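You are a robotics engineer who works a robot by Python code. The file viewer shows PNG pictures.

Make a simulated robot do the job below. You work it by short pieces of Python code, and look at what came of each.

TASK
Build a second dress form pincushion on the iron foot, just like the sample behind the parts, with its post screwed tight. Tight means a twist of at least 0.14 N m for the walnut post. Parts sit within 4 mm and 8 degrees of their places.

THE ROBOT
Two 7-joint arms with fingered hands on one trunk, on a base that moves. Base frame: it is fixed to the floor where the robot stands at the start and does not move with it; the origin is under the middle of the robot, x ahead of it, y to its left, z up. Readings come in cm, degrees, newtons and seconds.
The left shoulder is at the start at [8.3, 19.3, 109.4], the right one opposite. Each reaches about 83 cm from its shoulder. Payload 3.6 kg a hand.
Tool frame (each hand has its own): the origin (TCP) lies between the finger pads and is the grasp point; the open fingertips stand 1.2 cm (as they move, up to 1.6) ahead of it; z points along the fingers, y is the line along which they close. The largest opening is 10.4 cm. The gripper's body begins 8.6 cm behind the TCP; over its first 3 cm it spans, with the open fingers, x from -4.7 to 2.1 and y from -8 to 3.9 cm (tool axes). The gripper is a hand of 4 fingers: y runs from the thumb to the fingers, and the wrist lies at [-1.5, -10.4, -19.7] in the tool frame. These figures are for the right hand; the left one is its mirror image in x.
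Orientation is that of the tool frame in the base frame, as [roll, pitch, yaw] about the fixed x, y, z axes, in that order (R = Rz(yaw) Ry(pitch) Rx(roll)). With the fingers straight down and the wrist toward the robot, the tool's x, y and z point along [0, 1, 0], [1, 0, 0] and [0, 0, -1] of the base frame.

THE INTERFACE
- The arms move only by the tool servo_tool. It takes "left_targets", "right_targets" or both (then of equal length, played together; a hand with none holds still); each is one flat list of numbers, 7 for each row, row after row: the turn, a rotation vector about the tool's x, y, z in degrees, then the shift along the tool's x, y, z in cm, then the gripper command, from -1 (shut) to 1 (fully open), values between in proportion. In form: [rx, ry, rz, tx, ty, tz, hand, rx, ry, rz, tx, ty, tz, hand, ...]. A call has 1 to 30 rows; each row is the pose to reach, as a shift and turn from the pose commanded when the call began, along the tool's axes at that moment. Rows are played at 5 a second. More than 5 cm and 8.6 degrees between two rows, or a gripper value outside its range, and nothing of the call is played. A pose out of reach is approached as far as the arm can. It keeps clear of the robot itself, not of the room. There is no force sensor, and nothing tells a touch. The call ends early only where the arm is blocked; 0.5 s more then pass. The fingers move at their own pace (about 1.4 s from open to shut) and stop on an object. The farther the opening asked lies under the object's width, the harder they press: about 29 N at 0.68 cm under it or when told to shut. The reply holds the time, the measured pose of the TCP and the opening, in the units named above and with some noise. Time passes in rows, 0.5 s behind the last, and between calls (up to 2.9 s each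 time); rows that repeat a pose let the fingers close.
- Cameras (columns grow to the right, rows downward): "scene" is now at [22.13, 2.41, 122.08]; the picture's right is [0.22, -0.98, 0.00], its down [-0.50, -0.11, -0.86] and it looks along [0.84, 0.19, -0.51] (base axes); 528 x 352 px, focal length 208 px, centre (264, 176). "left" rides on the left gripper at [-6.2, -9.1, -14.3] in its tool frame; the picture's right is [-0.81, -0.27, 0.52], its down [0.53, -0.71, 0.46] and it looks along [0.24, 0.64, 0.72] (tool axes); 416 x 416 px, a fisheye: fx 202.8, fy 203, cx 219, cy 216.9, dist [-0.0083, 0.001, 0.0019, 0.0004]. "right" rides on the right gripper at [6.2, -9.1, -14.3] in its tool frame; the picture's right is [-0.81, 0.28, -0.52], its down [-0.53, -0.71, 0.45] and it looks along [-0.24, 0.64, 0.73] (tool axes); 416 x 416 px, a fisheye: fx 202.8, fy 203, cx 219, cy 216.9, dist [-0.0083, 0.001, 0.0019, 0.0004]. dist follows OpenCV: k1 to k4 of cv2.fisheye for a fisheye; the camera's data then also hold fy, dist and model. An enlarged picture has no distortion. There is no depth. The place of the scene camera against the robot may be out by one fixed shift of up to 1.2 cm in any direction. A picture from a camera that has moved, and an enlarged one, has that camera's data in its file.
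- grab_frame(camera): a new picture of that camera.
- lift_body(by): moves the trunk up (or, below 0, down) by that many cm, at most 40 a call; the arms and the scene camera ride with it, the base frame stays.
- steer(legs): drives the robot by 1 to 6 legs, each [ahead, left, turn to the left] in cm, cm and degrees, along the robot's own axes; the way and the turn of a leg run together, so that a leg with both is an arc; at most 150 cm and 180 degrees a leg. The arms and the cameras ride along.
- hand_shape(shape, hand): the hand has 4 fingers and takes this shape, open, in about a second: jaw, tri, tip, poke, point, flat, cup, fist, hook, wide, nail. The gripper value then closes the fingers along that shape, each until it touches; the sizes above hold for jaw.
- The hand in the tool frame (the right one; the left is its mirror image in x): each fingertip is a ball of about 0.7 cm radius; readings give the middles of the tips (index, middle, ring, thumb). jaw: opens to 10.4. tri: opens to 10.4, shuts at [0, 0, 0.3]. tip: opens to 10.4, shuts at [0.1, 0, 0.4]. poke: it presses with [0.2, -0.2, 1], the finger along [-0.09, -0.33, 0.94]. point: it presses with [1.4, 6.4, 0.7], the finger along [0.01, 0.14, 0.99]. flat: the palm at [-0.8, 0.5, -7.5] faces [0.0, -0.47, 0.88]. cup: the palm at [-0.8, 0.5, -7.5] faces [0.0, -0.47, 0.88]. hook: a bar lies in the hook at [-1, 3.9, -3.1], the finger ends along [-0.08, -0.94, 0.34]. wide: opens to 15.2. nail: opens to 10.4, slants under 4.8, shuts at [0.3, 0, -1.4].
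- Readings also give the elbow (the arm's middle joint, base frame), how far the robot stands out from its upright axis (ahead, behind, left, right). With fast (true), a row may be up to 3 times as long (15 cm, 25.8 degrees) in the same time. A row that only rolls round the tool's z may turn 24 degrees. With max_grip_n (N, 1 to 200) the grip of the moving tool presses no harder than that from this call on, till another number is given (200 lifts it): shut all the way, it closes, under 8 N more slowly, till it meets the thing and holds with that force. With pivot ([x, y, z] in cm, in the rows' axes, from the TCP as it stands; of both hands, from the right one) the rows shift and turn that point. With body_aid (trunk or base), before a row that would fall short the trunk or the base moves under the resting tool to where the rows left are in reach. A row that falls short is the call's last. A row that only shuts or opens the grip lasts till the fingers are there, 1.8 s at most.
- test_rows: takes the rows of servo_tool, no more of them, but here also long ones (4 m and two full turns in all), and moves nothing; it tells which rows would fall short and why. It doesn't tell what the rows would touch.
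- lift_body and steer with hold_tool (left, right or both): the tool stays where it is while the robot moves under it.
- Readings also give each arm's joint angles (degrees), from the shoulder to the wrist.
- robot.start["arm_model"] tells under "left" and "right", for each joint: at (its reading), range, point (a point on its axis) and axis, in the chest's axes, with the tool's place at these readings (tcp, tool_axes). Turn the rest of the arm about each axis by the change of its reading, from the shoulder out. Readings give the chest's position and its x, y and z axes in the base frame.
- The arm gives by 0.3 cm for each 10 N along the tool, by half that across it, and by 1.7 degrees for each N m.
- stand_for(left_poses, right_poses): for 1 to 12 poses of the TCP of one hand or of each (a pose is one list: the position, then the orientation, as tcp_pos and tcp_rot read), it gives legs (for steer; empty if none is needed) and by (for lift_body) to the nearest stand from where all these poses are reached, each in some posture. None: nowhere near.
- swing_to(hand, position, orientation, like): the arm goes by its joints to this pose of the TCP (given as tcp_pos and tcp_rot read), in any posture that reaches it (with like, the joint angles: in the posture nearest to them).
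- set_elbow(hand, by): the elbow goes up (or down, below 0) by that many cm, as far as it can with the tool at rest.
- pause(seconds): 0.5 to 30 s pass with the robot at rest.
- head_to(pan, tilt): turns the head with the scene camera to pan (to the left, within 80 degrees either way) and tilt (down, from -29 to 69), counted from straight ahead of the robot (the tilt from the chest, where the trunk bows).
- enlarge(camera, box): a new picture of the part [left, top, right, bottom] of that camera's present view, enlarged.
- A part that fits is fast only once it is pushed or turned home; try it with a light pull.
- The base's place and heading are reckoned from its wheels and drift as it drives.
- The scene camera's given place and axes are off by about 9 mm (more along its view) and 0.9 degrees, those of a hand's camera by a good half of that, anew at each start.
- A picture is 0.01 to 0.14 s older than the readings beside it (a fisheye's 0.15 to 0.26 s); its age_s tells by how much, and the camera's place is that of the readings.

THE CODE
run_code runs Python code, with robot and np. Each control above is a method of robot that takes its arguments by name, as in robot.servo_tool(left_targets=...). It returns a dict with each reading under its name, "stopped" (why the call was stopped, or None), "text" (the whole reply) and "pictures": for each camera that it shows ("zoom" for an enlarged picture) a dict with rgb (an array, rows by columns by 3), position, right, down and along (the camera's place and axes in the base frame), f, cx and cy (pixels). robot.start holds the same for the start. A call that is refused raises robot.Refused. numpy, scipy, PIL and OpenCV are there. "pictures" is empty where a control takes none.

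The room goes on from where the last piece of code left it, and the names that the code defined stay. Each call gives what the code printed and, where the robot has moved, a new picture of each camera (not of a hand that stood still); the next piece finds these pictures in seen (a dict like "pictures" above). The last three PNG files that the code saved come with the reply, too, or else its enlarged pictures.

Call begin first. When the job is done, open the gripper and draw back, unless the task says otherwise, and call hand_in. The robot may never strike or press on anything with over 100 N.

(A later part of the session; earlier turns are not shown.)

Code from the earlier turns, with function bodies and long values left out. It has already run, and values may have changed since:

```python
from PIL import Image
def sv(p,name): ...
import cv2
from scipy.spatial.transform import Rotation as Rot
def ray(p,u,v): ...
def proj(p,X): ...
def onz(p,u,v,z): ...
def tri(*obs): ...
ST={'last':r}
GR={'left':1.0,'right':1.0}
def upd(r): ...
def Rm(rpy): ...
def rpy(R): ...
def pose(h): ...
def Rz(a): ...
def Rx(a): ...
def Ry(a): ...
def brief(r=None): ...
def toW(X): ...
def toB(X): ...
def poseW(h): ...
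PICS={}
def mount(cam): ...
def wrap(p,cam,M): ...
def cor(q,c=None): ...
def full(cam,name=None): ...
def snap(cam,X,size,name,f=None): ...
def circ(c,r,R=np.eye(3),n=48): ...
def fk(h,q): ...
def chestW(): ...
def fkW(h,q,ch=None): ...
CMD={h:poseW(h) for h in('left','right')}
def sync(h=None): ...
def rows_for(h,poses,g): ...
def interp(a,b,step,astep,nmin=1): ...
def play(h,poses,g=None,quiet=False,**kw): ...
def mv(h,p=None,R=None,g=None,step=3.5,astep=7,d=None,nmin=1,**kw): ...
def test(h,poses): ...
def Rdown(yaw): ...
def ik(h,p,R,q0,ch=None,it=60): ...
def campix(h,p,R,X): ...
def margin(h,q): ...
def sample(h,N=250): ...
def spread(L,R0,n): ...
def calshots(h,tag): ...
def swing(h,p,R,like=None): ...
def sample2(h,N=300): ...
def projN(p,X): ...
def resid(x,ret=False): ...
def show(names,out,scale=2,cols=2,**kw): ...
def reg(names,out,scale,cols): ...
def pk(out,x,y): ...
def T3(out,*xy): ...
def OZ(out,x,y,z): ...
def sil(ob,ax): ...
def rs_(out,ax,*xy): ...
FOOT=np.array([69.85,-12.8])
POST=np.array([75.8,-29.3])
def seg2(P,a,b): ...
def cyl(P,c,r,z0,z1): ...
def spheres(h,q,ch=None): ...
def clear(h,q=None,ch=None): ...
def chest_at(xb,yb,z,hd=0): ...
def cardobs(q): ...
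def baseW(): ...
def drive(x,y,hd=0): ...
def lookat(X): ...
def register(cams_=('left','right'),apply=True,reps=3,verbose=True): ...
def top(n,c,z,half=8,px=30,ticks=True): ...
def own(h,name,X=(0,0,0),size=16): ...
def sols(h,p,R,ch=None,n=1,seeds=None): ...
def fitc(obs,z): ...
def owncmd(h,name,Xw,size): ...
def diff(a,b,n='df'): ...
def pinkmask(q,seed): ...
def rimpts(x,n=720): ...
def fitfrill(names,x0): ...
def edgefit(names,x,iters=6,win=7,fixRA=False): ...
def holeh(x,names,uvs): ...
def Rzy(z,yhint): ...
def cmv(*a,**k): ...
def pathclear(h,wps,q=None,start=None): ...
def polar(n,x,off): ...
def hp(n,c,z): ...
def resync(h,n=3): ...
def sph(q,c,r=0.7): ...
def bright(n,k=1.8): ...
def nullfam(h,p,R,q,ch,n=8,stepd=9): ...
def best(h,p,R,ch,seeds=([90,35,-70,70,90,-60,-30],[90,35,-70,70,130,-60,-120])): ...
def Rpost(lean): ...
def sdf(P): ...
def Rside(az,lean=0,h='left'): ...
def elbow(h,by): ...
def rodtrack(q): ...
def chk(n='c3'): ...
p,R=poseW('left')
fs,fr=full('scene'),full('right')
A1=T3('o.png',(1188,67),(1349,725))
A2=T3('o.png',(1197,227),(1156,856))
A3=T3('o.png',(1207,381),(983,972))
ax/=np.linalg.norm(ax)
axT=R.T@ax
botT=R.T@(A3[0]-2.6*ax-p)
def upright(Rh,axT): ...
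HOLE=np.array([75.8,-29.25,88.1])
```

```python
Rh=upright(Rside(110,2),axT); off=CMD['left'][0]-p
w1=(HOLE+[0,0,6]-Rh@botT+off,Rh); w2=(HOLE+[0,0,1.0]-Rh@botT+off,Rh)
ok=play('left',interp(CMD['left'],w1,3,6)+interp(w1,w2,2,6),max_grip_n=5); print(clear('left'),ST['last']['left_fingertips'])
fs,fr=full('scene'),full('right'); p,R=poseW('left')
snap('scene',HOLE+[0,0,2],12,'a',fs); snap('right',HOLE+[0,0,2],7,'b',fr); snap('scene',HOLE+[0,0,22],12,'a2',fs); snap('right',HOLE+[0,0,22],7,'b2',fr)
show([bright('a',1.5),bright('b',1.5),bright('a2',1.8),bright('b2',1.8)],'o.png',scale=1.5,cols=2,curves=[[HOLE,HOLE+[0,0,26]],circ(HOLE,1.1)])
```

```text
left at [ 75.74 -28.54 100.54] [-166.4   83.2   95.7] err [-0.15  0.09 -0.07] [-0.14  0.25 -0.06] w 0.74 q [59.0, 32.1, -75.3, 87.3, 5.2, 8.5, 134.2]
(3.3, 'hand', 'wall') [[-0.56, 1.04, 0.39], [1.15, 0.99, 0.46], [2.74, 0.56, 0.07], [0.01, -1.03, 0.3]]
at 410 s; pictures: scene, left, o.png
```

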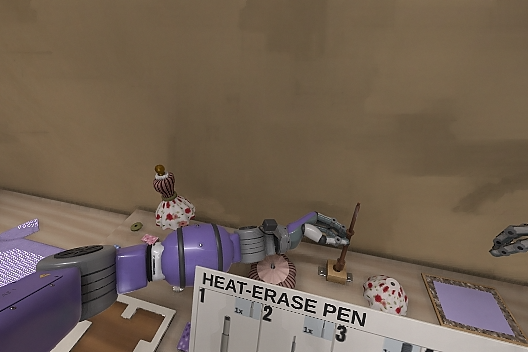

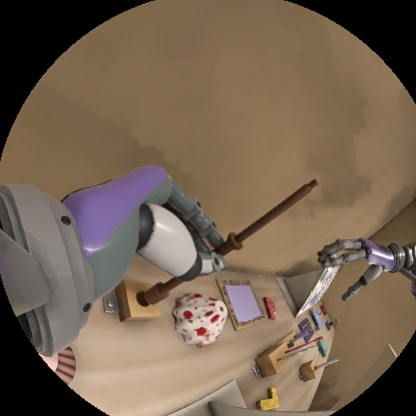

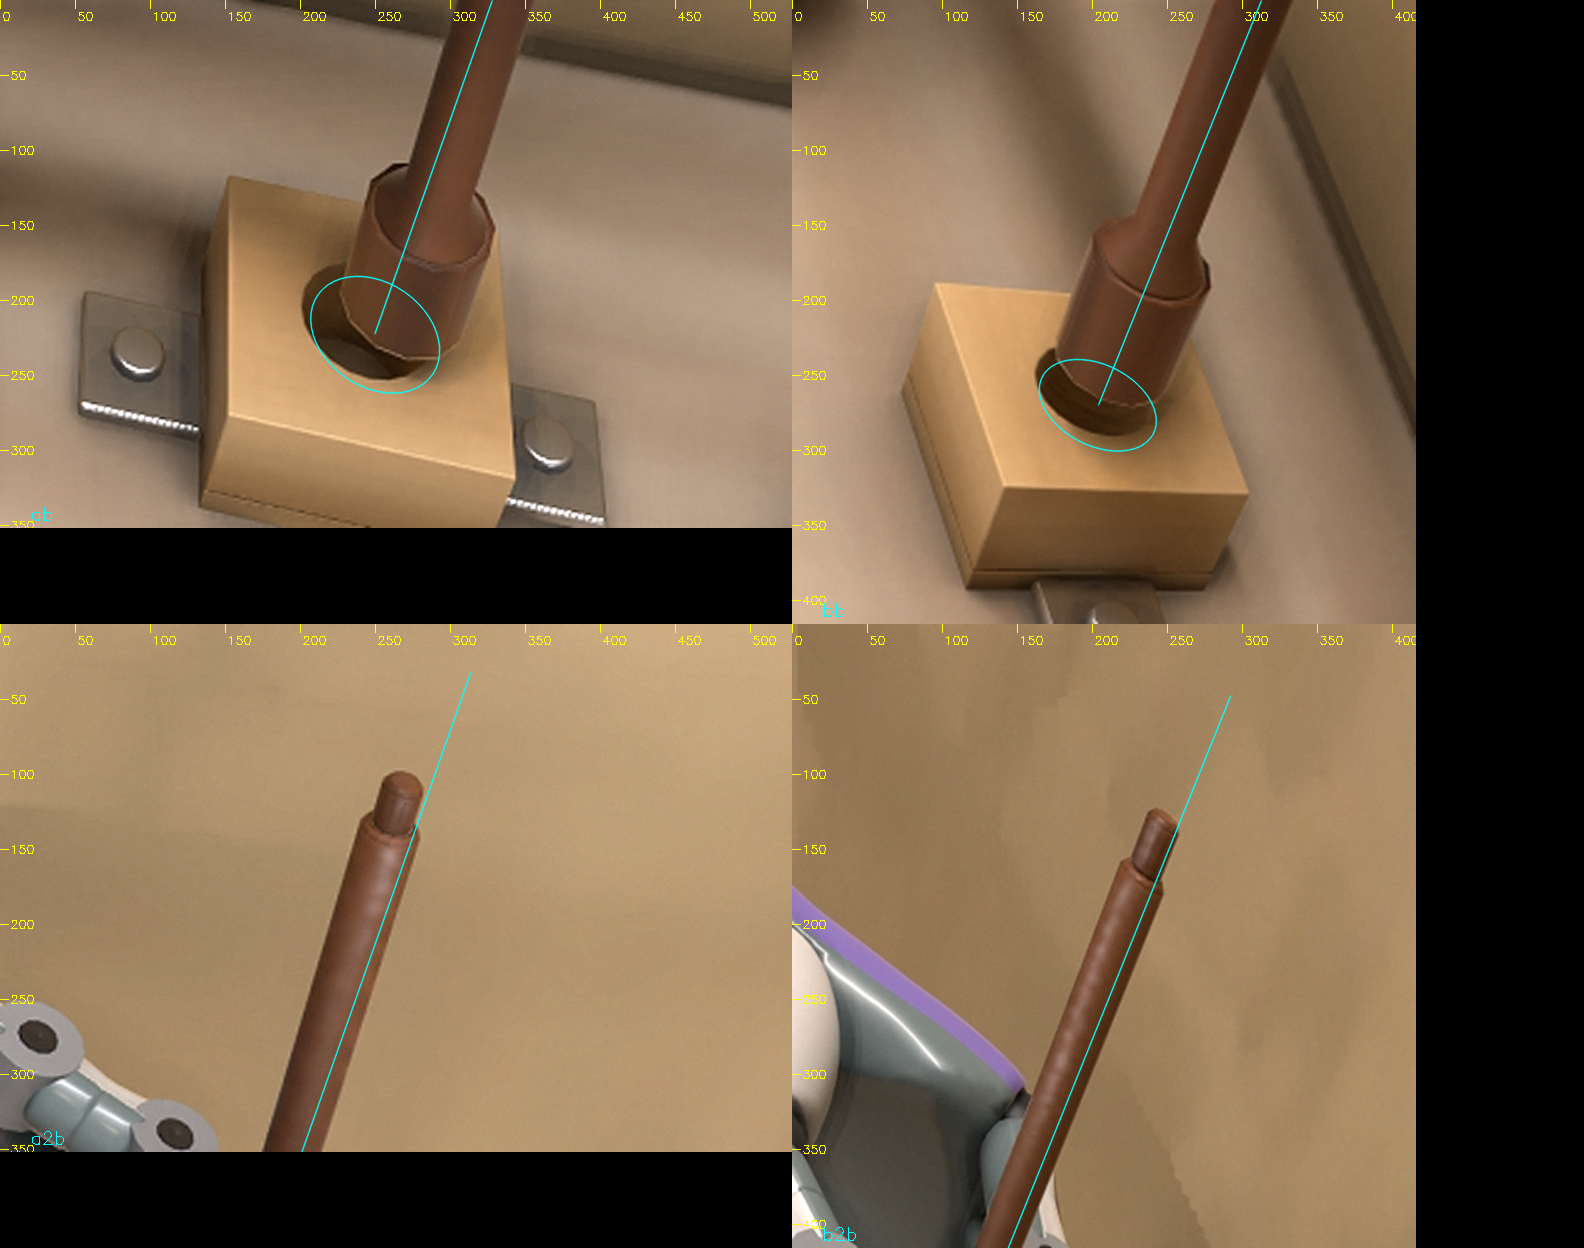

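```python
Hh=T3('o.png',(366,321),(1095,391)); B=T3('o.png',(401,306),(1113,364)); Tp=T3('o.png',(401,786),(1163,820)); print(Hh,B,Tp)
ax=(Tp[0]-B[0])/np.linalg.norm(Tp[0]-B[0]); v=np.cross(ax,[0,0,1]); dR=Rot.from_rotvec(v).as_matrix(); print(np.degrees(v))
pc,Rc=CMD['left']; tgt=np.array([Hh[0][0],Hh[0][1],Hh[0][2]+0.4]); w1=(tgt+dR@(pc-B[0]),dR@Rc); w2=(w1[0]-[0,0,2.4],w1[1])
play('left',interp(CMD['left'],w1,0.5,6,2)+[w1]+interp(w1,w2,0.5,6)); print(clear('left'),ST['last']['left_fingertips'])
fs,fr=full('scene'),full('right')
snap('scene',HOLE+[0,0,2],12,'a',fs); snap('right',HOLE+[0,0,2],7,'b',fr); snap('scene',HOLE+[0,0,10],36,'a2',fs); snap('right',HOLE+[0,0,11],26,'b2',fr)
show([bright('a',1.5),bright('b',1.5),bright('a2',1.8),bright('b2',1.8)],'o.png',scale=1.5,cols=2,curves=[[Hh[0],Hh[0]+[0,0,26]]])
```

```text
(array([ 75.8 , -29.07,  88.32]), array([0.07, 0.07])) (array([ 75.62, -29.44,  89.43]), array([0.04, 0.04])) (array([ 75.73, -28.87, 112.11]), array([0.06, 0.06]))
[ 1.46 -0.25  0.  ]
left at [ 75.96 -28.48  97.68] [-172.3   81.4   89.9] err [-0.06  0.07  0.16] [ 0.24 -0.2  -0.02] w 0.27 q [57.1, 30.3, -75.4, 82.5, 4.2, 11.1, 131.8]
(2.0, 'wrist', 'build') [[-0.57, 0.82, 0.47], [1.13, 0.82, 0.38], [2.73, 0.89, 0.02], [-0.04, -0.98, 0.33]]
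at 413 s; pictures: scene, left, o.png
```

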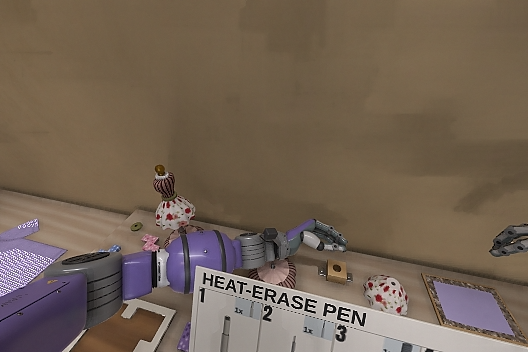

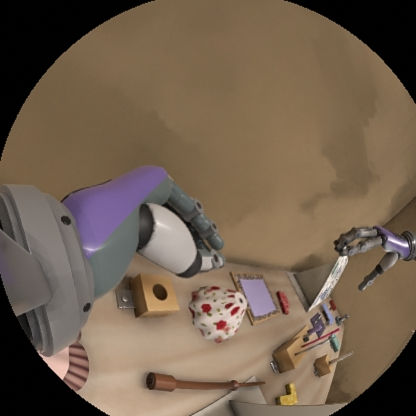

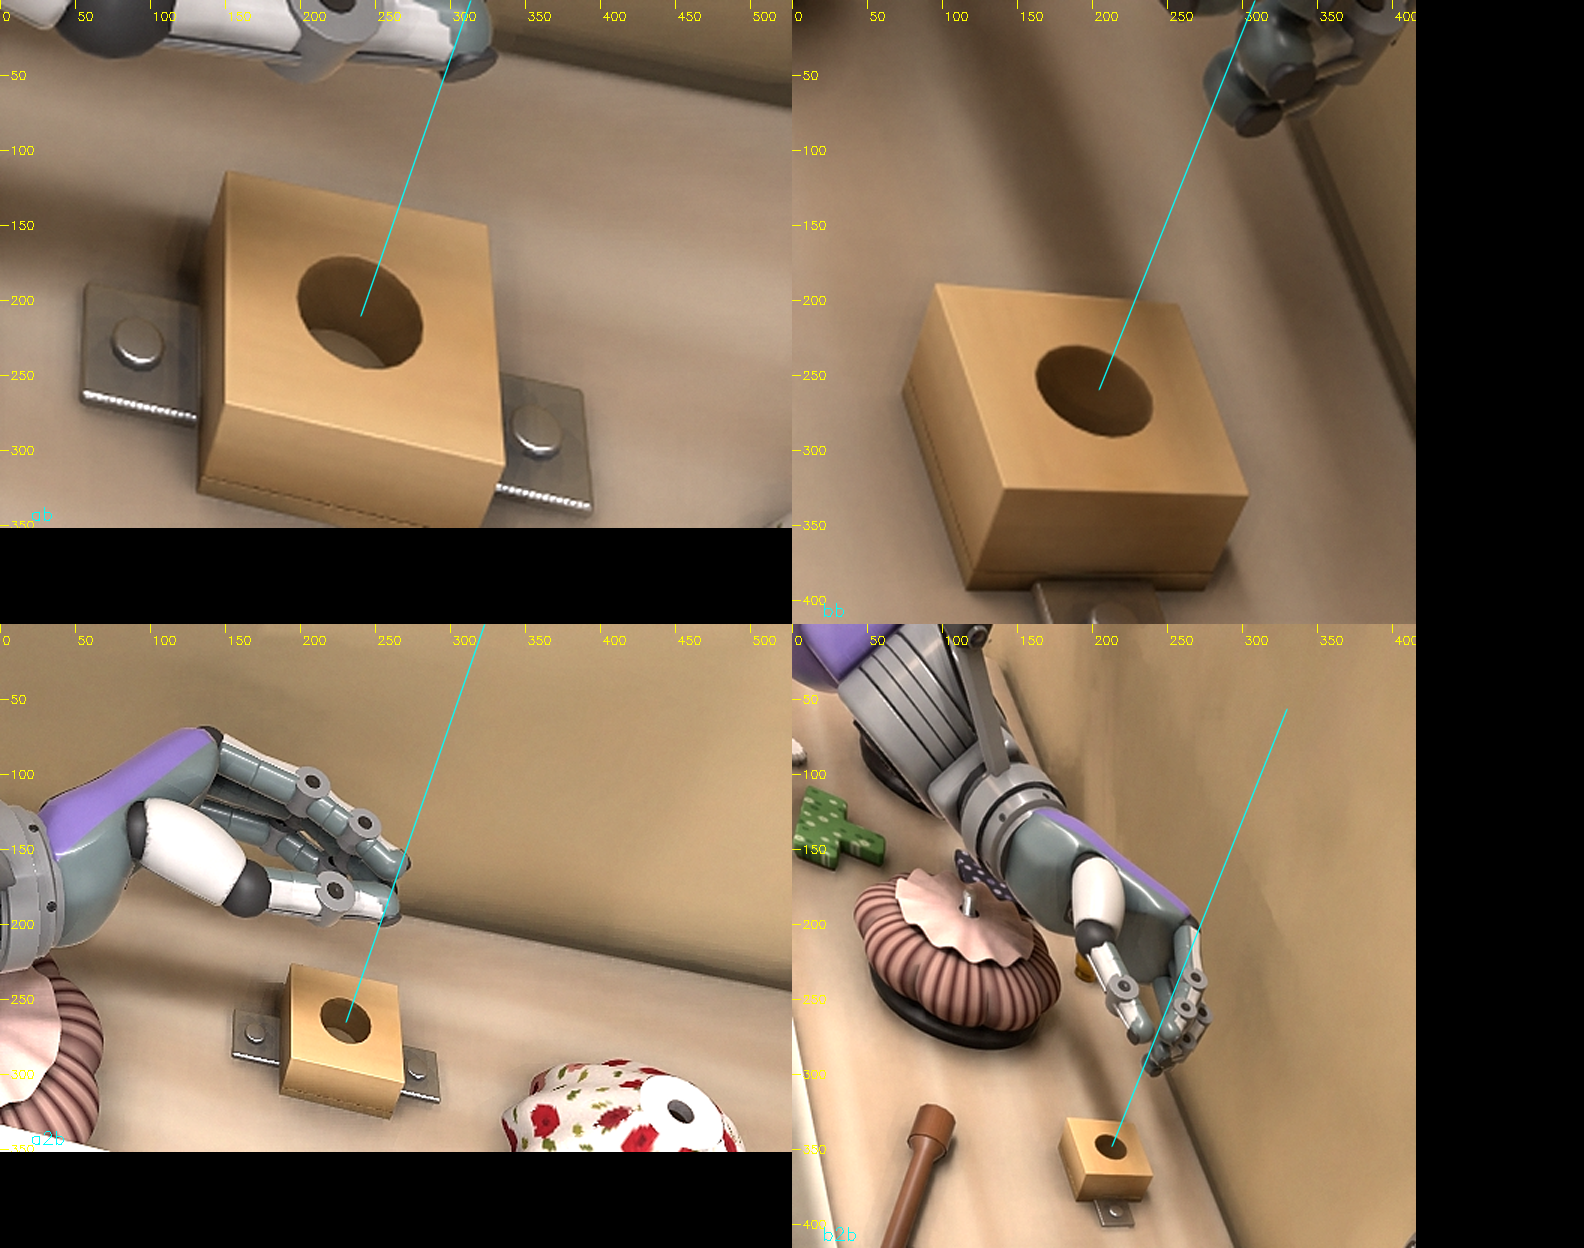

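```python
cmv('left',d=[-2,4,6],minc=1.5,seg=4); cmv('left',[70,-16,116],Rside(120,20),minc=1.5,seg=5); cmv('left',[72,-24,118],Rdown(0),minc=3,g=-0.5)
fl,fr=full('left'),full('right')
snap('left',[65,-34,86],32,'a',fl); snap('right',[63,-36,86],24,'b',fr)
show([bright('a',1.4),bright('b',1.4)],'o.png',scale=1.9,cols=2)
Image.fromarray(top('a',[66,-34],86,22,20,False)).save('o2.png')
```

```text
left at [ 73.99 -24.46 103.51] [-171.    81.4   91.2] err [-0.03  0.08 -0.01] [ 0.24 -0.   -0.  ] w 0.29 q [61.4, 42.2, -76.8, 98.9, 7.4, 5.3, 134.8] clear (3.6, 'fore', 'card')
left at [ 70.01 -16.1  115.96] [-179.6   70.2   92.6] err [ 0.01 -0.1  -0.04] [-0.21  0.13  0.02] w 0.29 q [91.0, 67.7, -91.1, 131.3, 20.9, -17.7, 137.7] clear (6.8, 'wrist', 'card')
left at [ 71.88 -23.93 117.9 ] [-179.9   -0.2   90. ] err [-0.12  0.07 -0.1 ] [ 0.2  0.1 -0. ] w 2.64 q [137.4, 15.1, -109.0, 108.6, 80.5, -72.5, 95.4] clear (8.2, 'hand', 'wall')
at 421 s; pictures: scene, left, o.png, o2.png
```

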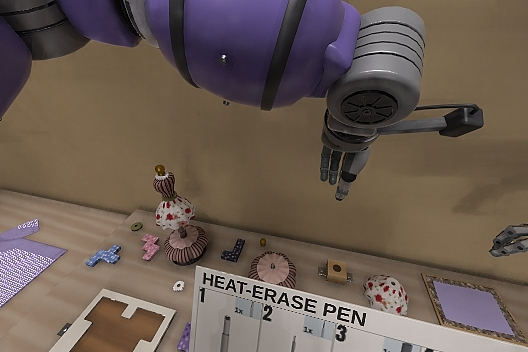

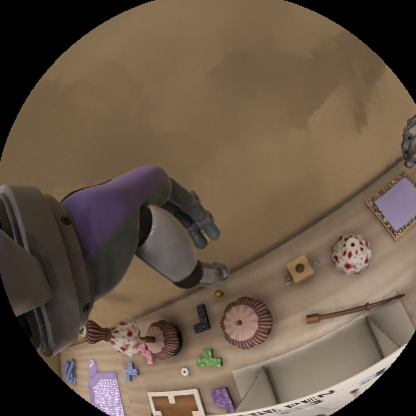

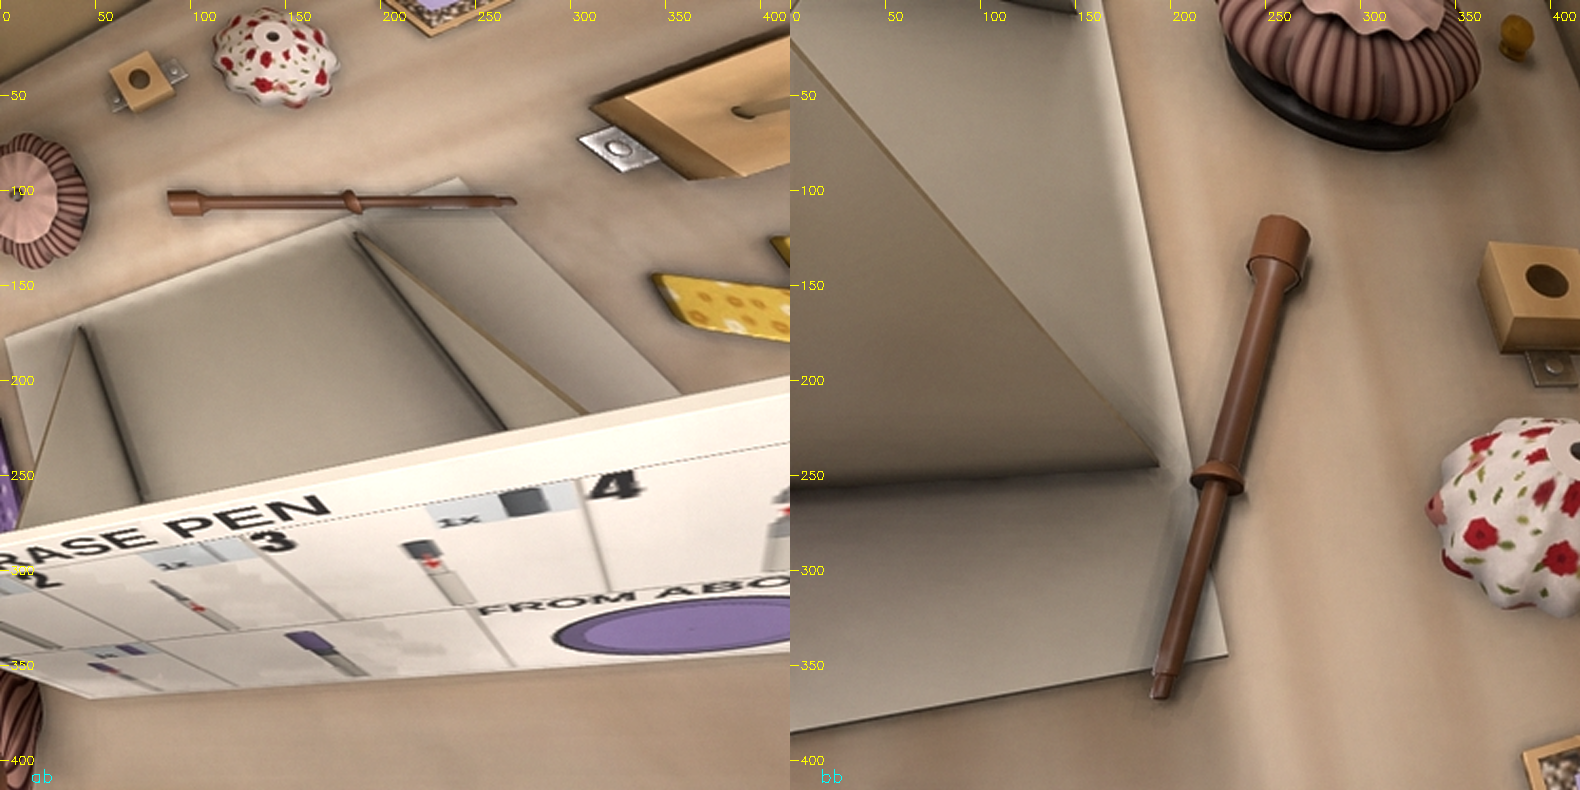

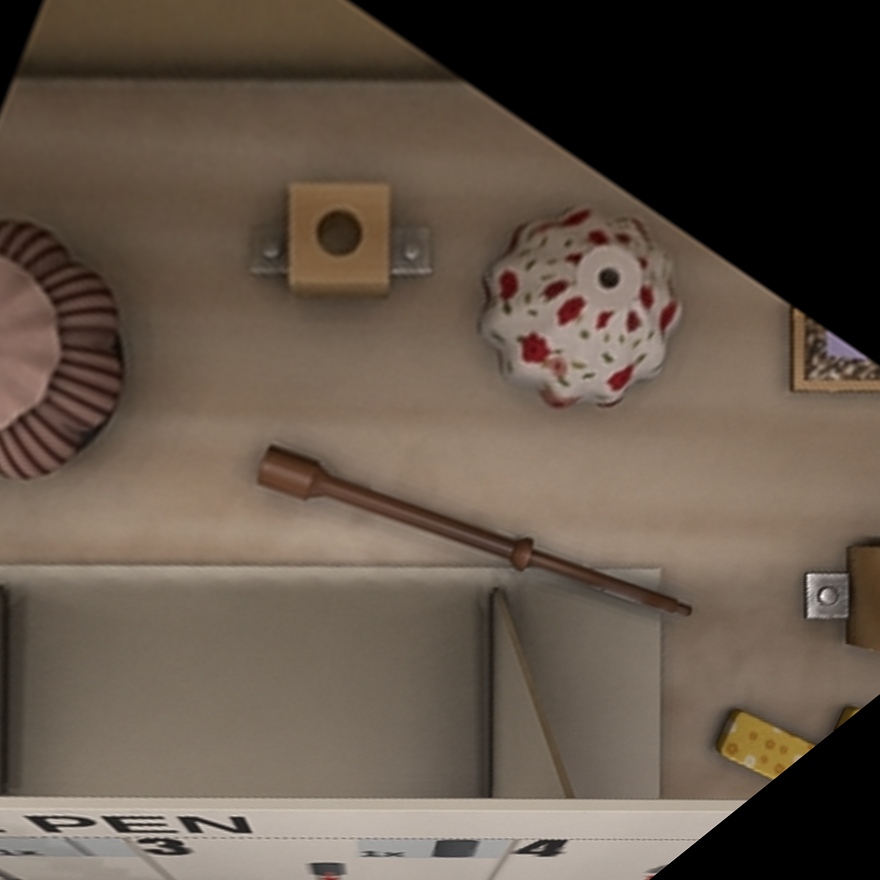

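```python
SOCK=OZ('o.png',168,202,86.05); FL=OZ('o.png',354,202,86.0); AX=(FL-SOCK); AX[2]=0; AX/=np.linalg.norm(AX); hd=np.degrees(np.arctan2(AX[1],AX[0])); print(SOCK,FL,hd)
def RpostR(): return Rdown(hd-90)
print(RpostR()[:,0])
for xb,yb in[(27,-20),(27,-28),(27,-12)]:
    ch=chest_at(xb,yb,128.8)
    print(xb,yb,best('right',SOCK+7.5*AX+[0,0,.2],RpostR(),ch))
    for az in(-100,-110,-120): print('   holder',az,best('right',[*POST,93.5],Rside(az,0,'right'),ch,([60,50,-50,100,10,10,130],)))
```

```text
[ 64.88 -25.11  86.05] [ 60.25 -38.23  86.  ] -109.45533655627928
[-0.33 -0.94  0.  ]
27 -20 (5.2, (5.2, 'hand', 'rib'), [98, 26, -129, 82, 132, -66, -126])
   holder -100 (-2.7, (-2.7, 'hand', 'skirt'), [56, 34, -77, 47, 1, 63, 140])
   holder -110 (-2.7, (-2.7, 'hand', 'skirt'), [48, 40, -68, 62, 3, 48, 135])
   holder -120 (-2.7, (-2.7, 'hand', 'skirt'), [38, 42, -58, 73, 7, 35, 128])
27 -28 (5.2, (5.2, 'hand', 'rib'), [92, 18, -118, 77, 126, -69, -116])
   holder -100 (-2.7, (-2.7, 'hand', 'skirt'), [56, 29, -78, 54, 2, 52, 138])
   holder -110 (-2.7, (-2.7, 'hand', 'skirt'), [48, 33, -69, 67, 4, 37, 132])
   holder -120 (-2.7, (-2.7, 'hand', 'skirt'), [37, 34, -57, 76, 6, 25, 123])
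27 -12 (4.1, (4.1, 'fore', 'card'), [99, 36, -129, 82, 128, -70, -133])
   holder -100 (-2.7, (-2.7, 'hand', 'skirt'), [58, 33, -75, 30, -1, 79, 142])
   holder -110 (-2.7, (-2.7, 'hand', 'skirt'), [49, 43, -68, 52, 3, 61, 139])
   holder -120 (-2.7, (-2.7, 'hand', 'skirt'), [39, 47, -58, 66, 7, 46, 133])
at 421 s; pictures: none, as the robot has not moved
```

```python
ch=chestW()
for az in(-75,-85,-95,-105,-115): print('stud',az,best('right',[*FOOT,100],Rside(az,0,'right'),ch,([60,50,-50,100,10,10,130],)))
print(ST['last']['right_joint angles'],CMD['right'][0])
cmv('left',[68,-2,120],Rdown(-60),minc=3)
upd(robot.hand_shape(shape='tri',hand='right')); GR['right']=1
cmv('right',[62,-60,108],Rdown(60),g=-0.5,minc=3)
cmv('right',[66,-58,104],Rdown(90),minc=3)
```

```text
stud -75 (2.6, (2.6, 'upper', 'card'), [90, 15, -137, 59, 46, 68, 126])
stud -85 (2.8, (2.8, 'upper', 'card'), [89, 23, -129, 72, 48, 54, 117])
stud -95 (1.0, (1.0, 'fore', 'card'), [82, 31, -117, 83, 51, 41, 106])
stud -105 (-0.5, (-0.5, 'fore', 'card'), [69, 37, -100, 92, 56, 28, 93])
stud -115 (-3.4, (-3.4, 'fore', 'card'), [46, 37, -72, 99, 58, 13, 75])
[-10.2, 97.6, 16.3, 102.2, 118.5, -50.5, -40.4] [ 68.75 -57.23 108.06]
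left at [ 68.    -1.85 120.12] [-179.9    0.1   30.2] err [-0.    0.15  0.12] [0.04 0.14 0.2 ] w 2.64 q [135.1, 67.0, -106.1, 115.3, 114.8, -60.7, -13.9] clear (12.0, 'hand', 'wall')
right at [ 61.89 -59.92 107.87] [179.9   0.  149.9] err [-0.11  0.08 -0.13] [ 0.09 -0.05 -0.1 ] w 4.05 q [-3.2, 73.9, 29.4, 103.1, 107.1, -82.4, -53.1] clear (13.0, 'hand', 'card')
right at [ 66.03 -58.13 103.91] [ 179.8    0.1 -179.8] err [ 0.03 -0.13 -0.09] [ 0.2 -0.1  0.2] w 2.6 q [-33.6, 112.1, 22.3, 85.0, 149.2, -68.1, -103.3] clear (12.4, 'hand', 'card')
at 429 s; pictures: scene, right, left
```

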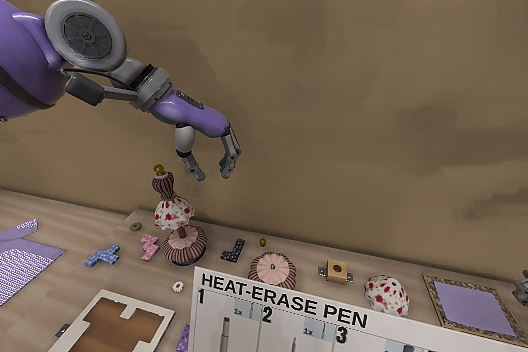

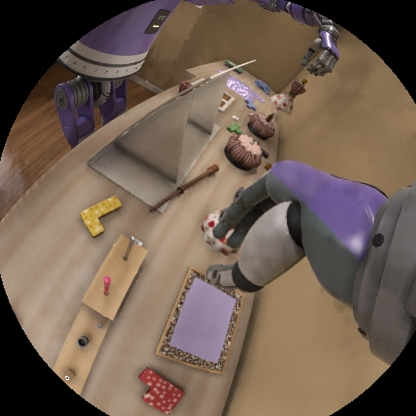

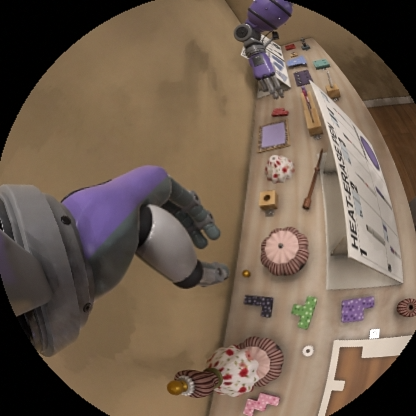

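```python
cmv('right',[62,-60,110],Rdown(50),minc=3)
elbow('right',-14)
cmv('right',[68,-50,116],Rdown(50),minc=3)
cmv('right',[68,-38,118],Rdown(70),minc=3); print(toW(ST['last']['right_elbow']))
```

```text
right at [ 62.08 -60.2  109.95] [179.8   0.2 139.7] err [ 0.08 -0.2  -0.05] [ 0.02 -0.28 -0.3 ] w 2.6 q [-6.6, 71.8, 38.0, 107.7, 102.6, -82.2, -40.6] clear (14.2, 'hand', 'card')
elbow [ 36.46 -63.34 109.5 ] [26.0, 48.0, 32.5, 107.8, 82.5, -112.5, -39.3] (13.9, 'hand', 'card') [ 0.09 -0.16 -0.07]
right at [ 68.04 -49.93 115.91] [-179.7    0.1  140. ] err [ 0.04  0.07 -0.09] [-0.29  0.12 -0.  ] w 2.6 q [49.4, 59.6, -2.8, 110.5, 89.5, -96.7, -18.4] clear (12.0, 'hand', 'wall')
right at [ 67.98 -38.04 117.88] [-179.5    0.3  160. ] err [-0.02 -0.04 -0.12] [-0.57 -0.11 -0.  ] w 2.6 q [68.0, 46.9, -21.9, 112.0, 92.5, -100.2, -17.5] clear (12.1, 'upper', 'card')
[ 48.95 -61.01 117.92]
at 436 s; pictures: scene, right
```

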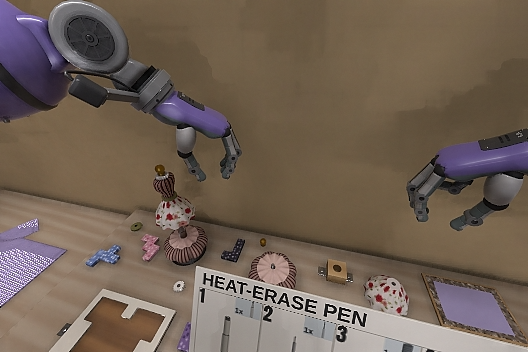

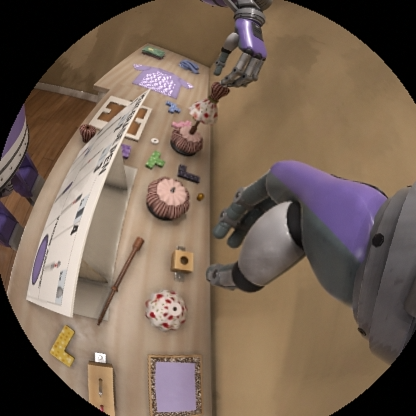

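```python
elbow('right',10)
cmv('right',[65,-33,117],Rdown(115),minc=3); cmv('right',[64.5,-32,110],RpostR(),minc=3,seg=5)
print(toW(ST['last']['right_elbow']))
elbow('right',5)
PGp=SOCK+7.5*AX
cmv('right',[PGp[0]+0.5,PGp[1],95],RpostR(),minc=3,seg=4)
cmv('left',[68,-8,104],Rdown(-75),minc=3)
snap('right',PGp,22,'a'); snap('left',PGp,26,'b')
show([bright('a',1.4),bright('b',1.4)],'o.png',scale=1.9,cols=2,marks=[SOCK,FL])
```

```text
elbow [ 45.41 -66.01 127.71] [95.2, 64.5, -62.9, 111.9, 107.8, -75.5, -22.1] (12.3, 'hand', 'wall') [-0.02  0.01 -0.18]
right at [ 64.94 -32.91 116.87] [-179.9    0.2 -155.1] err [-0.06  0.09 -0.13] [-0.01 -0.22 -0.1 ] w 2.6 q [94.5, 49.5, -62.8, 103.1, 120.9, -91.8, -56.5] clear (9.6, 'wrist', 'wall')
right at [ 64.48 -31.91 109.94] [-179.9    0.  -109.3] err [-0.02  0.09 -0.06] [-0.03 -0.09  0.15] w 2.6 q [97.2, 37.5, -78.4, 93.4, 122.1, -105.6, -98.1] clear (5.4, 'wrist', 'wall')
[ 56.3  -55.78 126.57]
elbow [ 56.05 -55.77 131.14] [109.2, 37.9, -95.8, 93.3, 129.8, -97.2, -104.3] (5.5, 'wrist', 'wall') [ 0.01 -0.03 -0.  ]
right at [ 62.84 -32.15  94.83] [-179.9    0.1 -109.4] err [-0.04  0.03 -0.17] [ 0.06 -0.13  0.05] w 2.6 q [94.5, 36.9, -102.3, 92.0, 117.6, -84.0, -111.2] clear (6.0, 'hand', 'card')
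left at [ 67.95  -7.9  104.12] [-179.6    0.3   15.2] err [-0.05  0.1   0.12] [0.31 0.39 0.2 ] w 2.64 q [115.0, 56.8, -112.6, 114.3, 107.1, -41.5, -27.7] clear (6.5, 'cam', 'card')
at 449 s; pictures: scene, right, left, o.png
```

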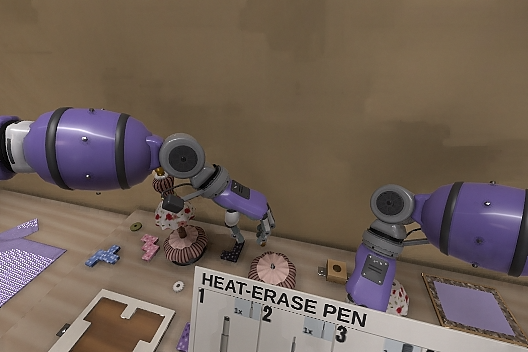

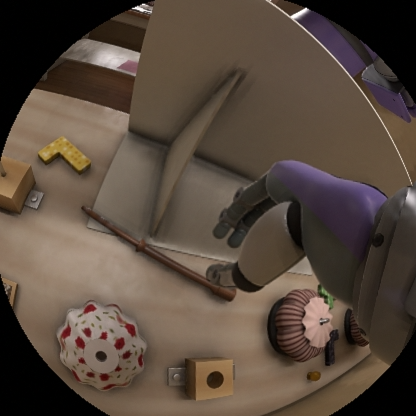

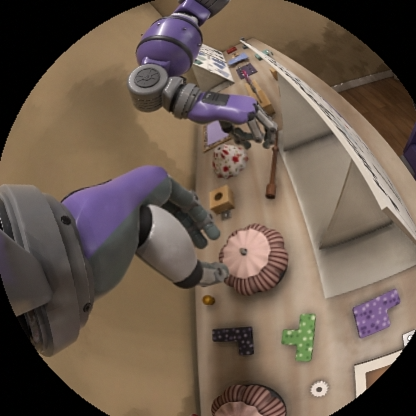

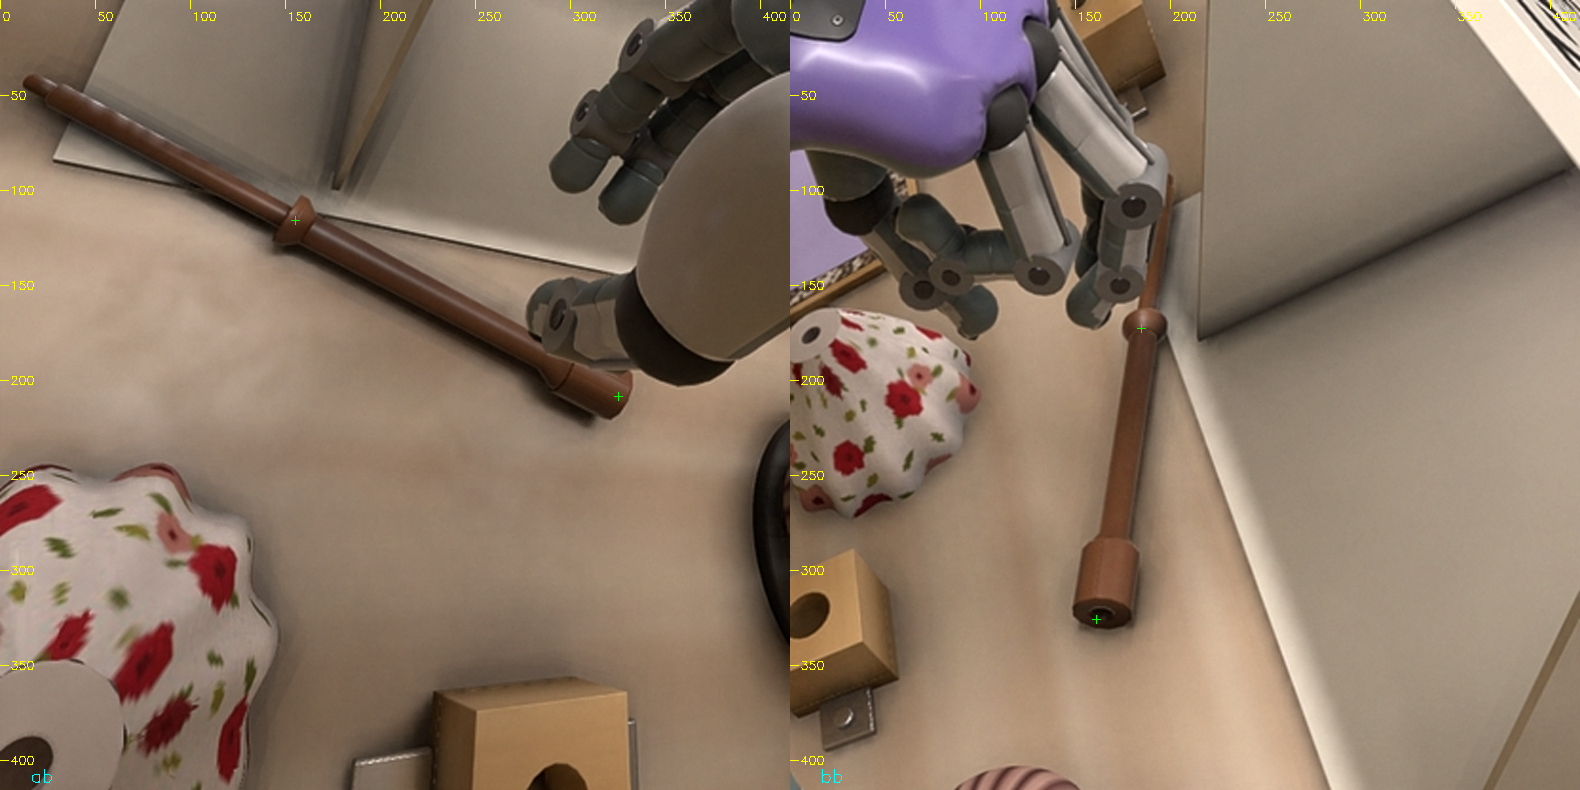

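```python
PGp=SOCK+7.5*AX+[-0.05,0,0]
cmv('right',[PGp[0],PGp[1],88],step=1.5,seg=4,minc=3)
for z in(86.8,86.4,86.2,86.0):
    mv('right',[PGp[0],PGp[1],z],step=0.4,nmin=3); print(ST['last']['right_fingertips'])
snap('left',PGp,7,'b'); own('right','a',(0,0,0),9)
show([bright('a',1.5),bright('b',1.5)],'o.png',scale=1.9,cols=2,curves=[[[-8,0,0.1],[8,0,0.1]]])
```

```text
right at [ 62.38 -32.2   88.11] [-179.8    0.1 -109.4] err [ 0.05 -0.01  0.11] [ 0.03 -0.22  0.05] w 2.6 q [88.6, 33.8, -106.4, 85.5, 114.7, -78.0, -116.7] clear (4.0, 'fore', 'card')
right at [ 62.36 -32.17  86.65] [-179.9    0.1 -109.4] err [ 0.03  0.01 -0.15] [ 0.06 -0.13  0.05] w 2.6 q [87.1, 33.0, -106.5, 83.8, 114.0, -77.4, -117.7]
[[0.86, 2.0, 0.36], [-0.96, 1.93, 0.43], [-2.52, -0.73, -5.48], [-0.03, -2.14, 0.3]]
right at [ 62.46 -32.29  86.27] [-179.9    0.1 -109.4] err [ 0.13 -0.1  -0.13] [ 0.06 -0.13  0.05] w 2.6 q [86.6, 32.8, -106.5, 83.2, 113.8, -77.2, -118.0]
[[0.86, 2.0, 0.36], [-0.96, 1.93, 0.43], [-2.52, -0.73, -5.48], [-0.03, -2.14, 0.3]]
right at [ 62.21 -32.32  86.31] [-179.9    0.1 -109.4] err [-0.12 -0.14  0.11] [ 0.06 -0.13  0.05] w 2.6 q [86.6, 32.8, -106.5, 83.3, 113.7, -77.1, -118.0]
[[0.86, 2.0, 0.36], [-0.96, 1.93, 0.43], [-2.52, -0.73, -5.48], [-0.03, -2.14, 0.3]]
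right at [ 62.2  -32.31  86.29] [-179.9    0.  -109.4] err [-0.13 -0.12  0.29] [-0.03 -0.09  0.05] w 2.65 q [86.5, 32.7, -106.4, 83.1, 113.7, -77.2, -118.0]
[[0.86, 2.0, 0.36], [-0.96, 1.93, 0.43], [-2.52, -0.73, -5.48], [-0.03, -2.14, 0.3]]
at 455 s; pictures: scene, right, o.png
```

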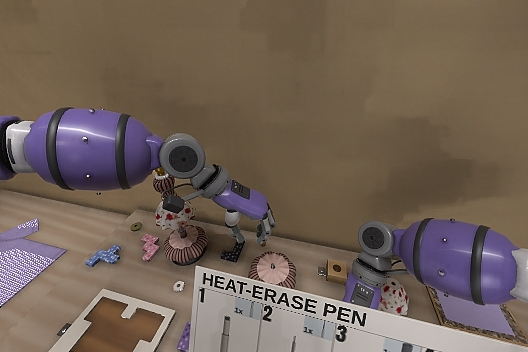

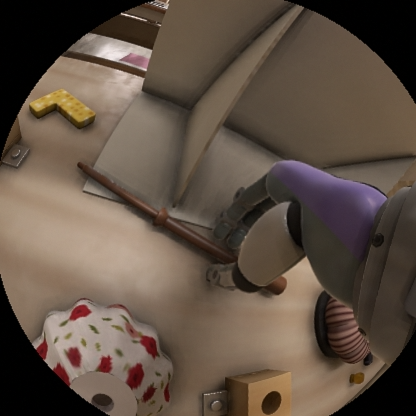

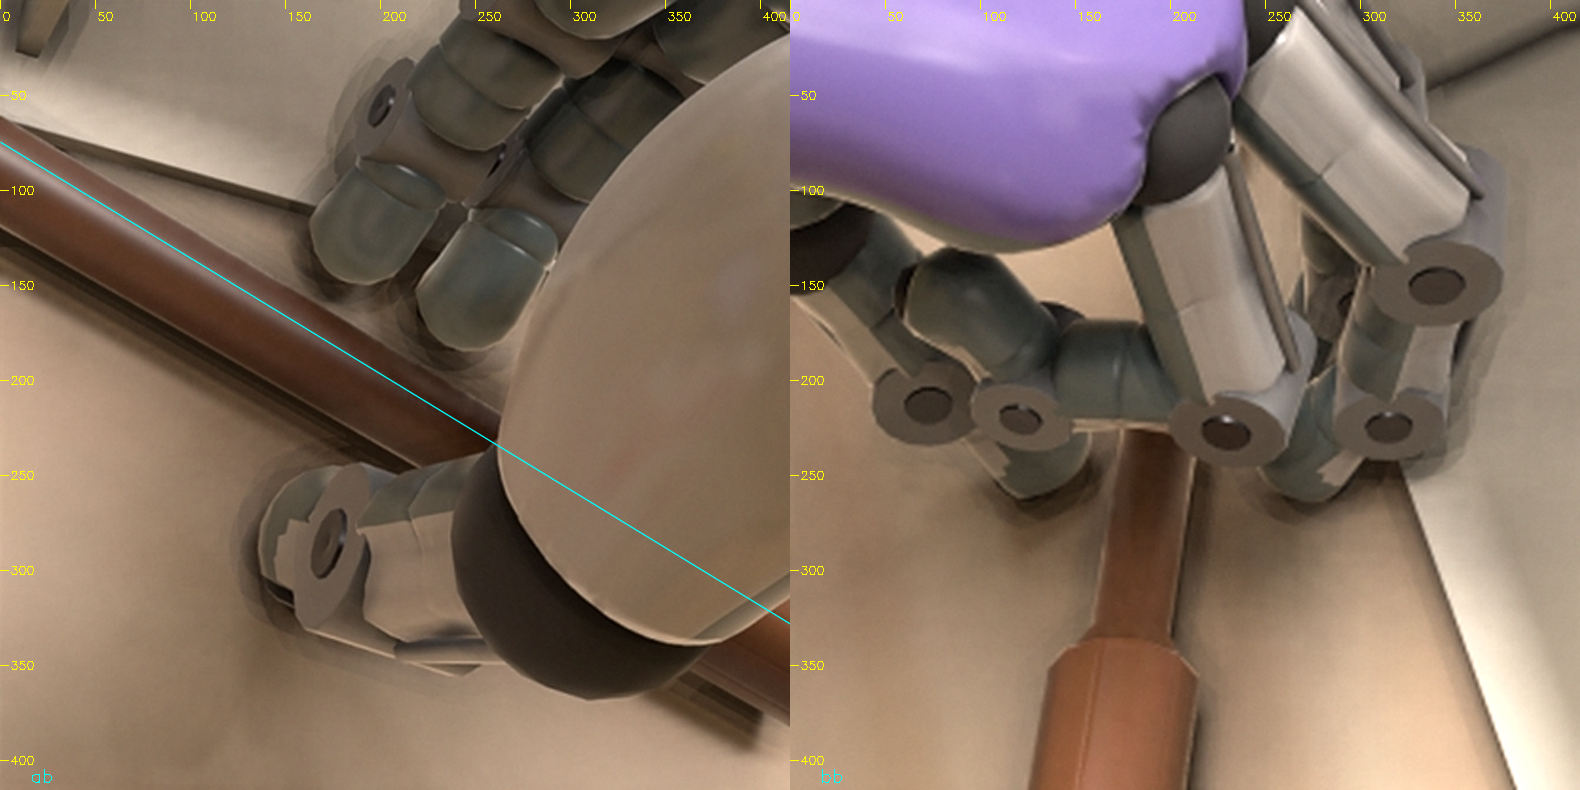

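```python
mv('right',d=[0,0,0.3],quiet=True); mv('right',d=CMD['right'][1]@np.array([0,-0.2,0]),quiet=True); mv('right',d=[0,0,-0.13],g=-0.62)
mv('right',g=-1,max_grip_n=5,nmin=8); print(ST['last']['right_fingertips'])
own('right','r0_',(0,0,0),14)
mv('right',d=[0,0,1.3],step=0.4); own('right','r1_',(0,0,0),14); print(ST['last']['right_fingertips'])
def rodR(q):
    im=cv2.GaussianBlur(np.ascontiguousarray(q['rgb']).astype('float32'),(0,0),0.8); m=(im[...,0]/(im[...,1]+1)>1.42)&(im[...,0]>25); out=[]
    for x,y0,y1 in((15,10,200),(150,120,210),(365,250,380)):
        ys=np.nonzero(m[y0:y1,x-3:x+4])[0]; out.append(round(float(ys.mean()+y0),1) if len(ys) else None)
    return out
print(rodR(PICS['r0_']),rodR(PICS['r1_']))
for k in range(4):
    mv('right',d=[0.2,0,0],nmin=6,quiet=True); mv('right',d=[-0.2,0,0],nmin=6,quiet=True); print(ST['last']['time'],rodR(own('right','r2_',(0,0,0),14)),ST['last']['right_gripper_width'])
diff('r1_','r2_'); snap('left',PGp+[0,0,1],7,'b')
show([bright('r0_',1.5),bright('r2_',1.5),'df',bright('b',1.5)],'o.png',scale=1.5,cols=2)
```

```text
right at [ 62.46 -32.17  86.33] [-179.8    0.1 -109.4] err [-0.07  0.08  0.16] [ 0.03 -0.22  0.05] w 1.9 q [86.4, 32.6, -106.2, 82.5, 113.7, -77.6, -118.3]
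right at [ 62.52 -32.17  86.32] [-179.7    0.1 -109.4] err [-0.    0.08  0.15] [-0.01 -0.32  0.05] w 0.72 q [86.4, 32.6, -106.1, 82.6, 113.6, -77.5, -118.3]
[[0.91, 0.87, 0.35], [-0.75, 0.94, 0.45], [-2.47, -0.67, -6.14], [0.01, -1.29, 0.26]]
right at [ 62.56 -32.19  87.52] [-179.8    0.1 -109.4] err [0.04 0.06 0.05] [ 0.03 -0.22  0.05] w 0.72 q [87.5, 33.5, -105.5, 84.3, 113.9, -78.4, -117.1]
[[0.91, 0.87, 0.35], [-0.75, 0.94, 0.45], [-2.5, -0.55, -6.28], [0.01, -1.15, 0.32]]
[90.8, 171.5, None] [86.1, 169.5, None]
462.6 [72.7, 166.4, None] 0.68
465.5 [80.1, 166.9, None] 0.74
468.1 [82.2, 167.8, None] 0.81
470.7 [80.5, 167.6, None] 0.81
at 471 s; pictures: scene, right, o.png
```

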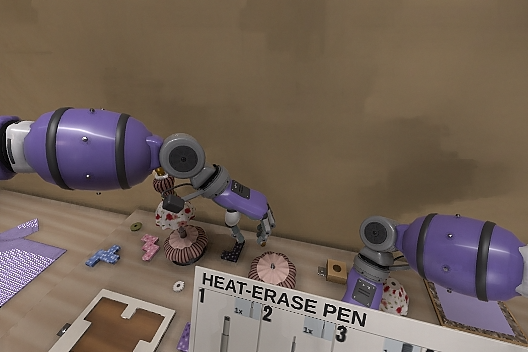

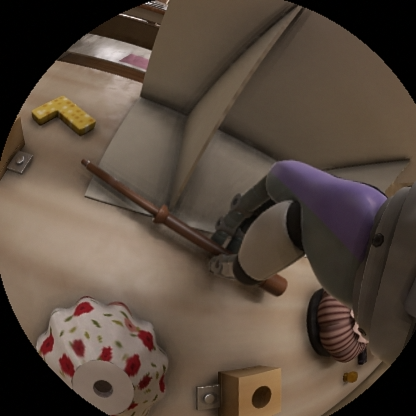

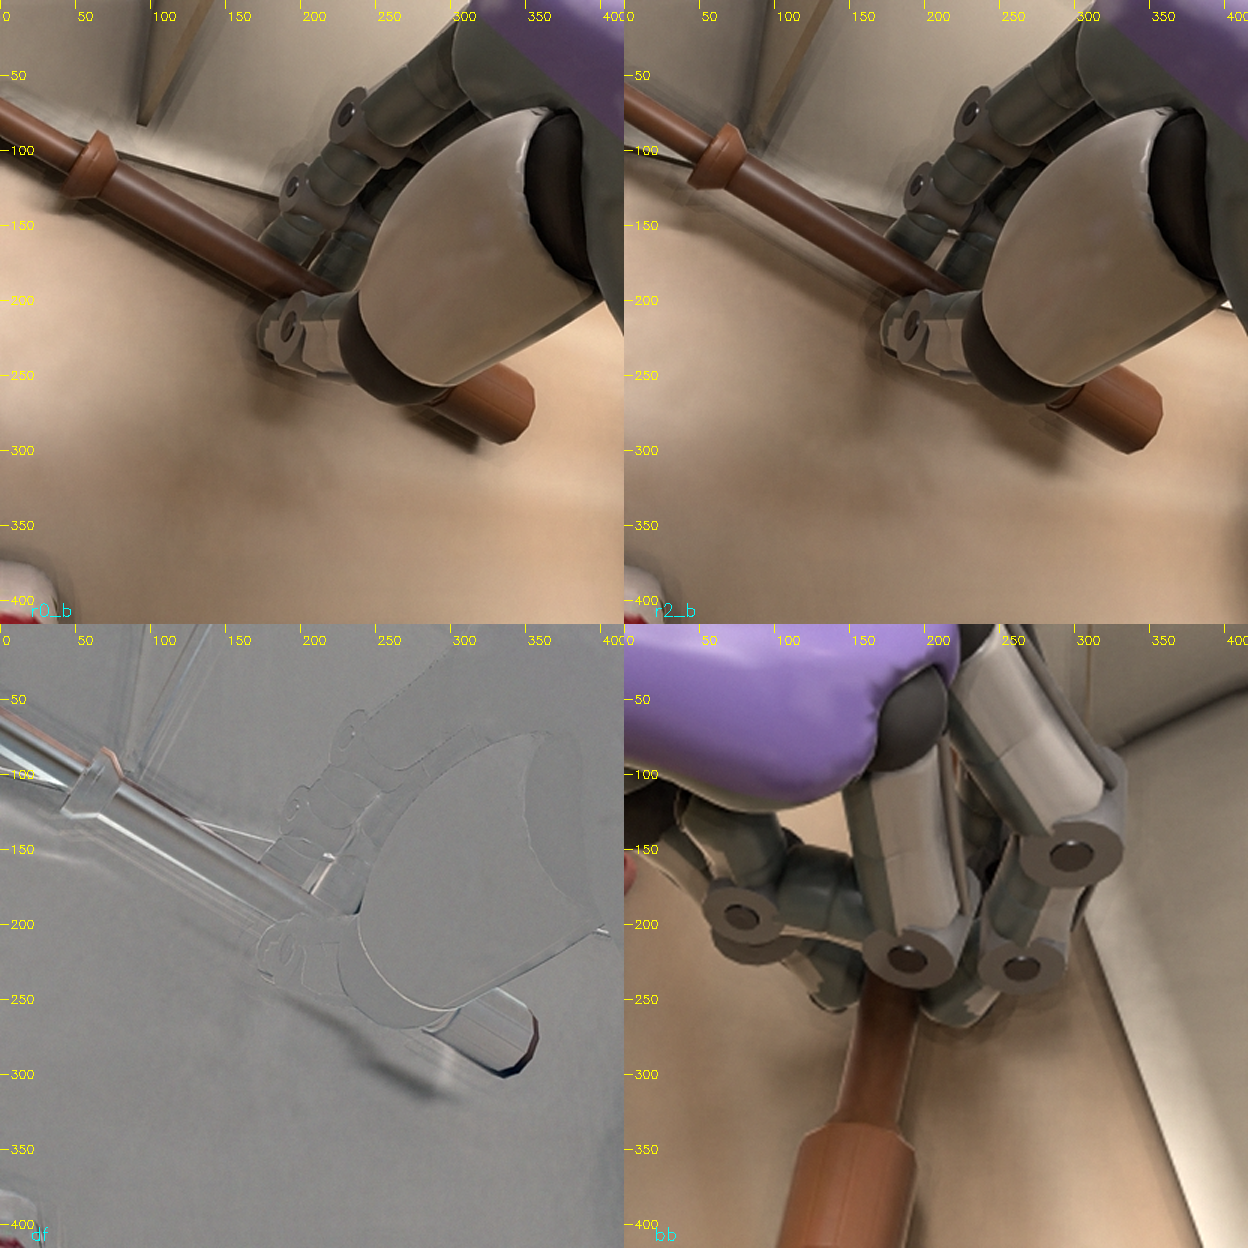

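```python
cmv('right',d=[2.4,-0.5,0],step=1,minc=2.5); mv('right',d=[0,0,-1.2],step=0.3)
mv('right',g=-0.55,nmin=4); mv('right',d=[0,0,2.2],step=1)
cmv('right',d=4.3*AX,step=1.5,minc=2); upd(robot.pause(seconds=1))
own('right','a',(0,0,2),16); snap('left',CMD['right'][0],20,'b')
show([bright('a',1.5),bright('b',1.5)],'o.png',scale=1.9,cols=2,curves=[[[-8,0,2.45],[8,0,2.45]]])
```

```text
right at [ 64.8  -32.66  87.39] [-180.     0.1 -109.2] err [-0.12  0.09 -0.08] [ 0.09 -0.03  0.25] w 0.78 q [87.7, 30.9, -105.6, 77.1, 115.7, -80.8, -121.5] clear (4.4, 'hand', 'skirt')
right at [ 64.82 -32.75  86.22] [-179.9    0.1 -109.2] err [-0.1   0.   -0.05] [ 0.06 -0.13  0.25] w 0.78 q [86.3, 30.2, -105.5, 75.3, 115.1, -80.3, -122.6]
right at [ 64.83 -32.77  86.21] [-179.9    0.1 -109.5] err [-0.09 -0.02 -0.06] [ 0.06 -0.13 -0.05] w 2.44 q [86.3, 30.2, -105.5, 75.3, 115.0, -80.3, -122.6]
right at [ 64.92 -32.74  88.48] [-179.8    0.1 -109.5] err [0.   0.01 0.01] [ 0.03 -0.22 -0.05] w 2.41 q [88.3, 31.8, -104.4, 78.6, 115.4, -81.8, -120.3]
right at [ 63.36 -36.64  88.41] [-179.8    0.1 -109.3] err [-0.13  0.17 -0.06] [ 0.03 -0.22  0.15] w 2.41 q [89.2, 38.5, -106.1, 83.7, 114.8, -81.3, -122.5] clear (3.5, 'hand', 'rib')
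at 478 s; pictures: scene, right, o.png
```

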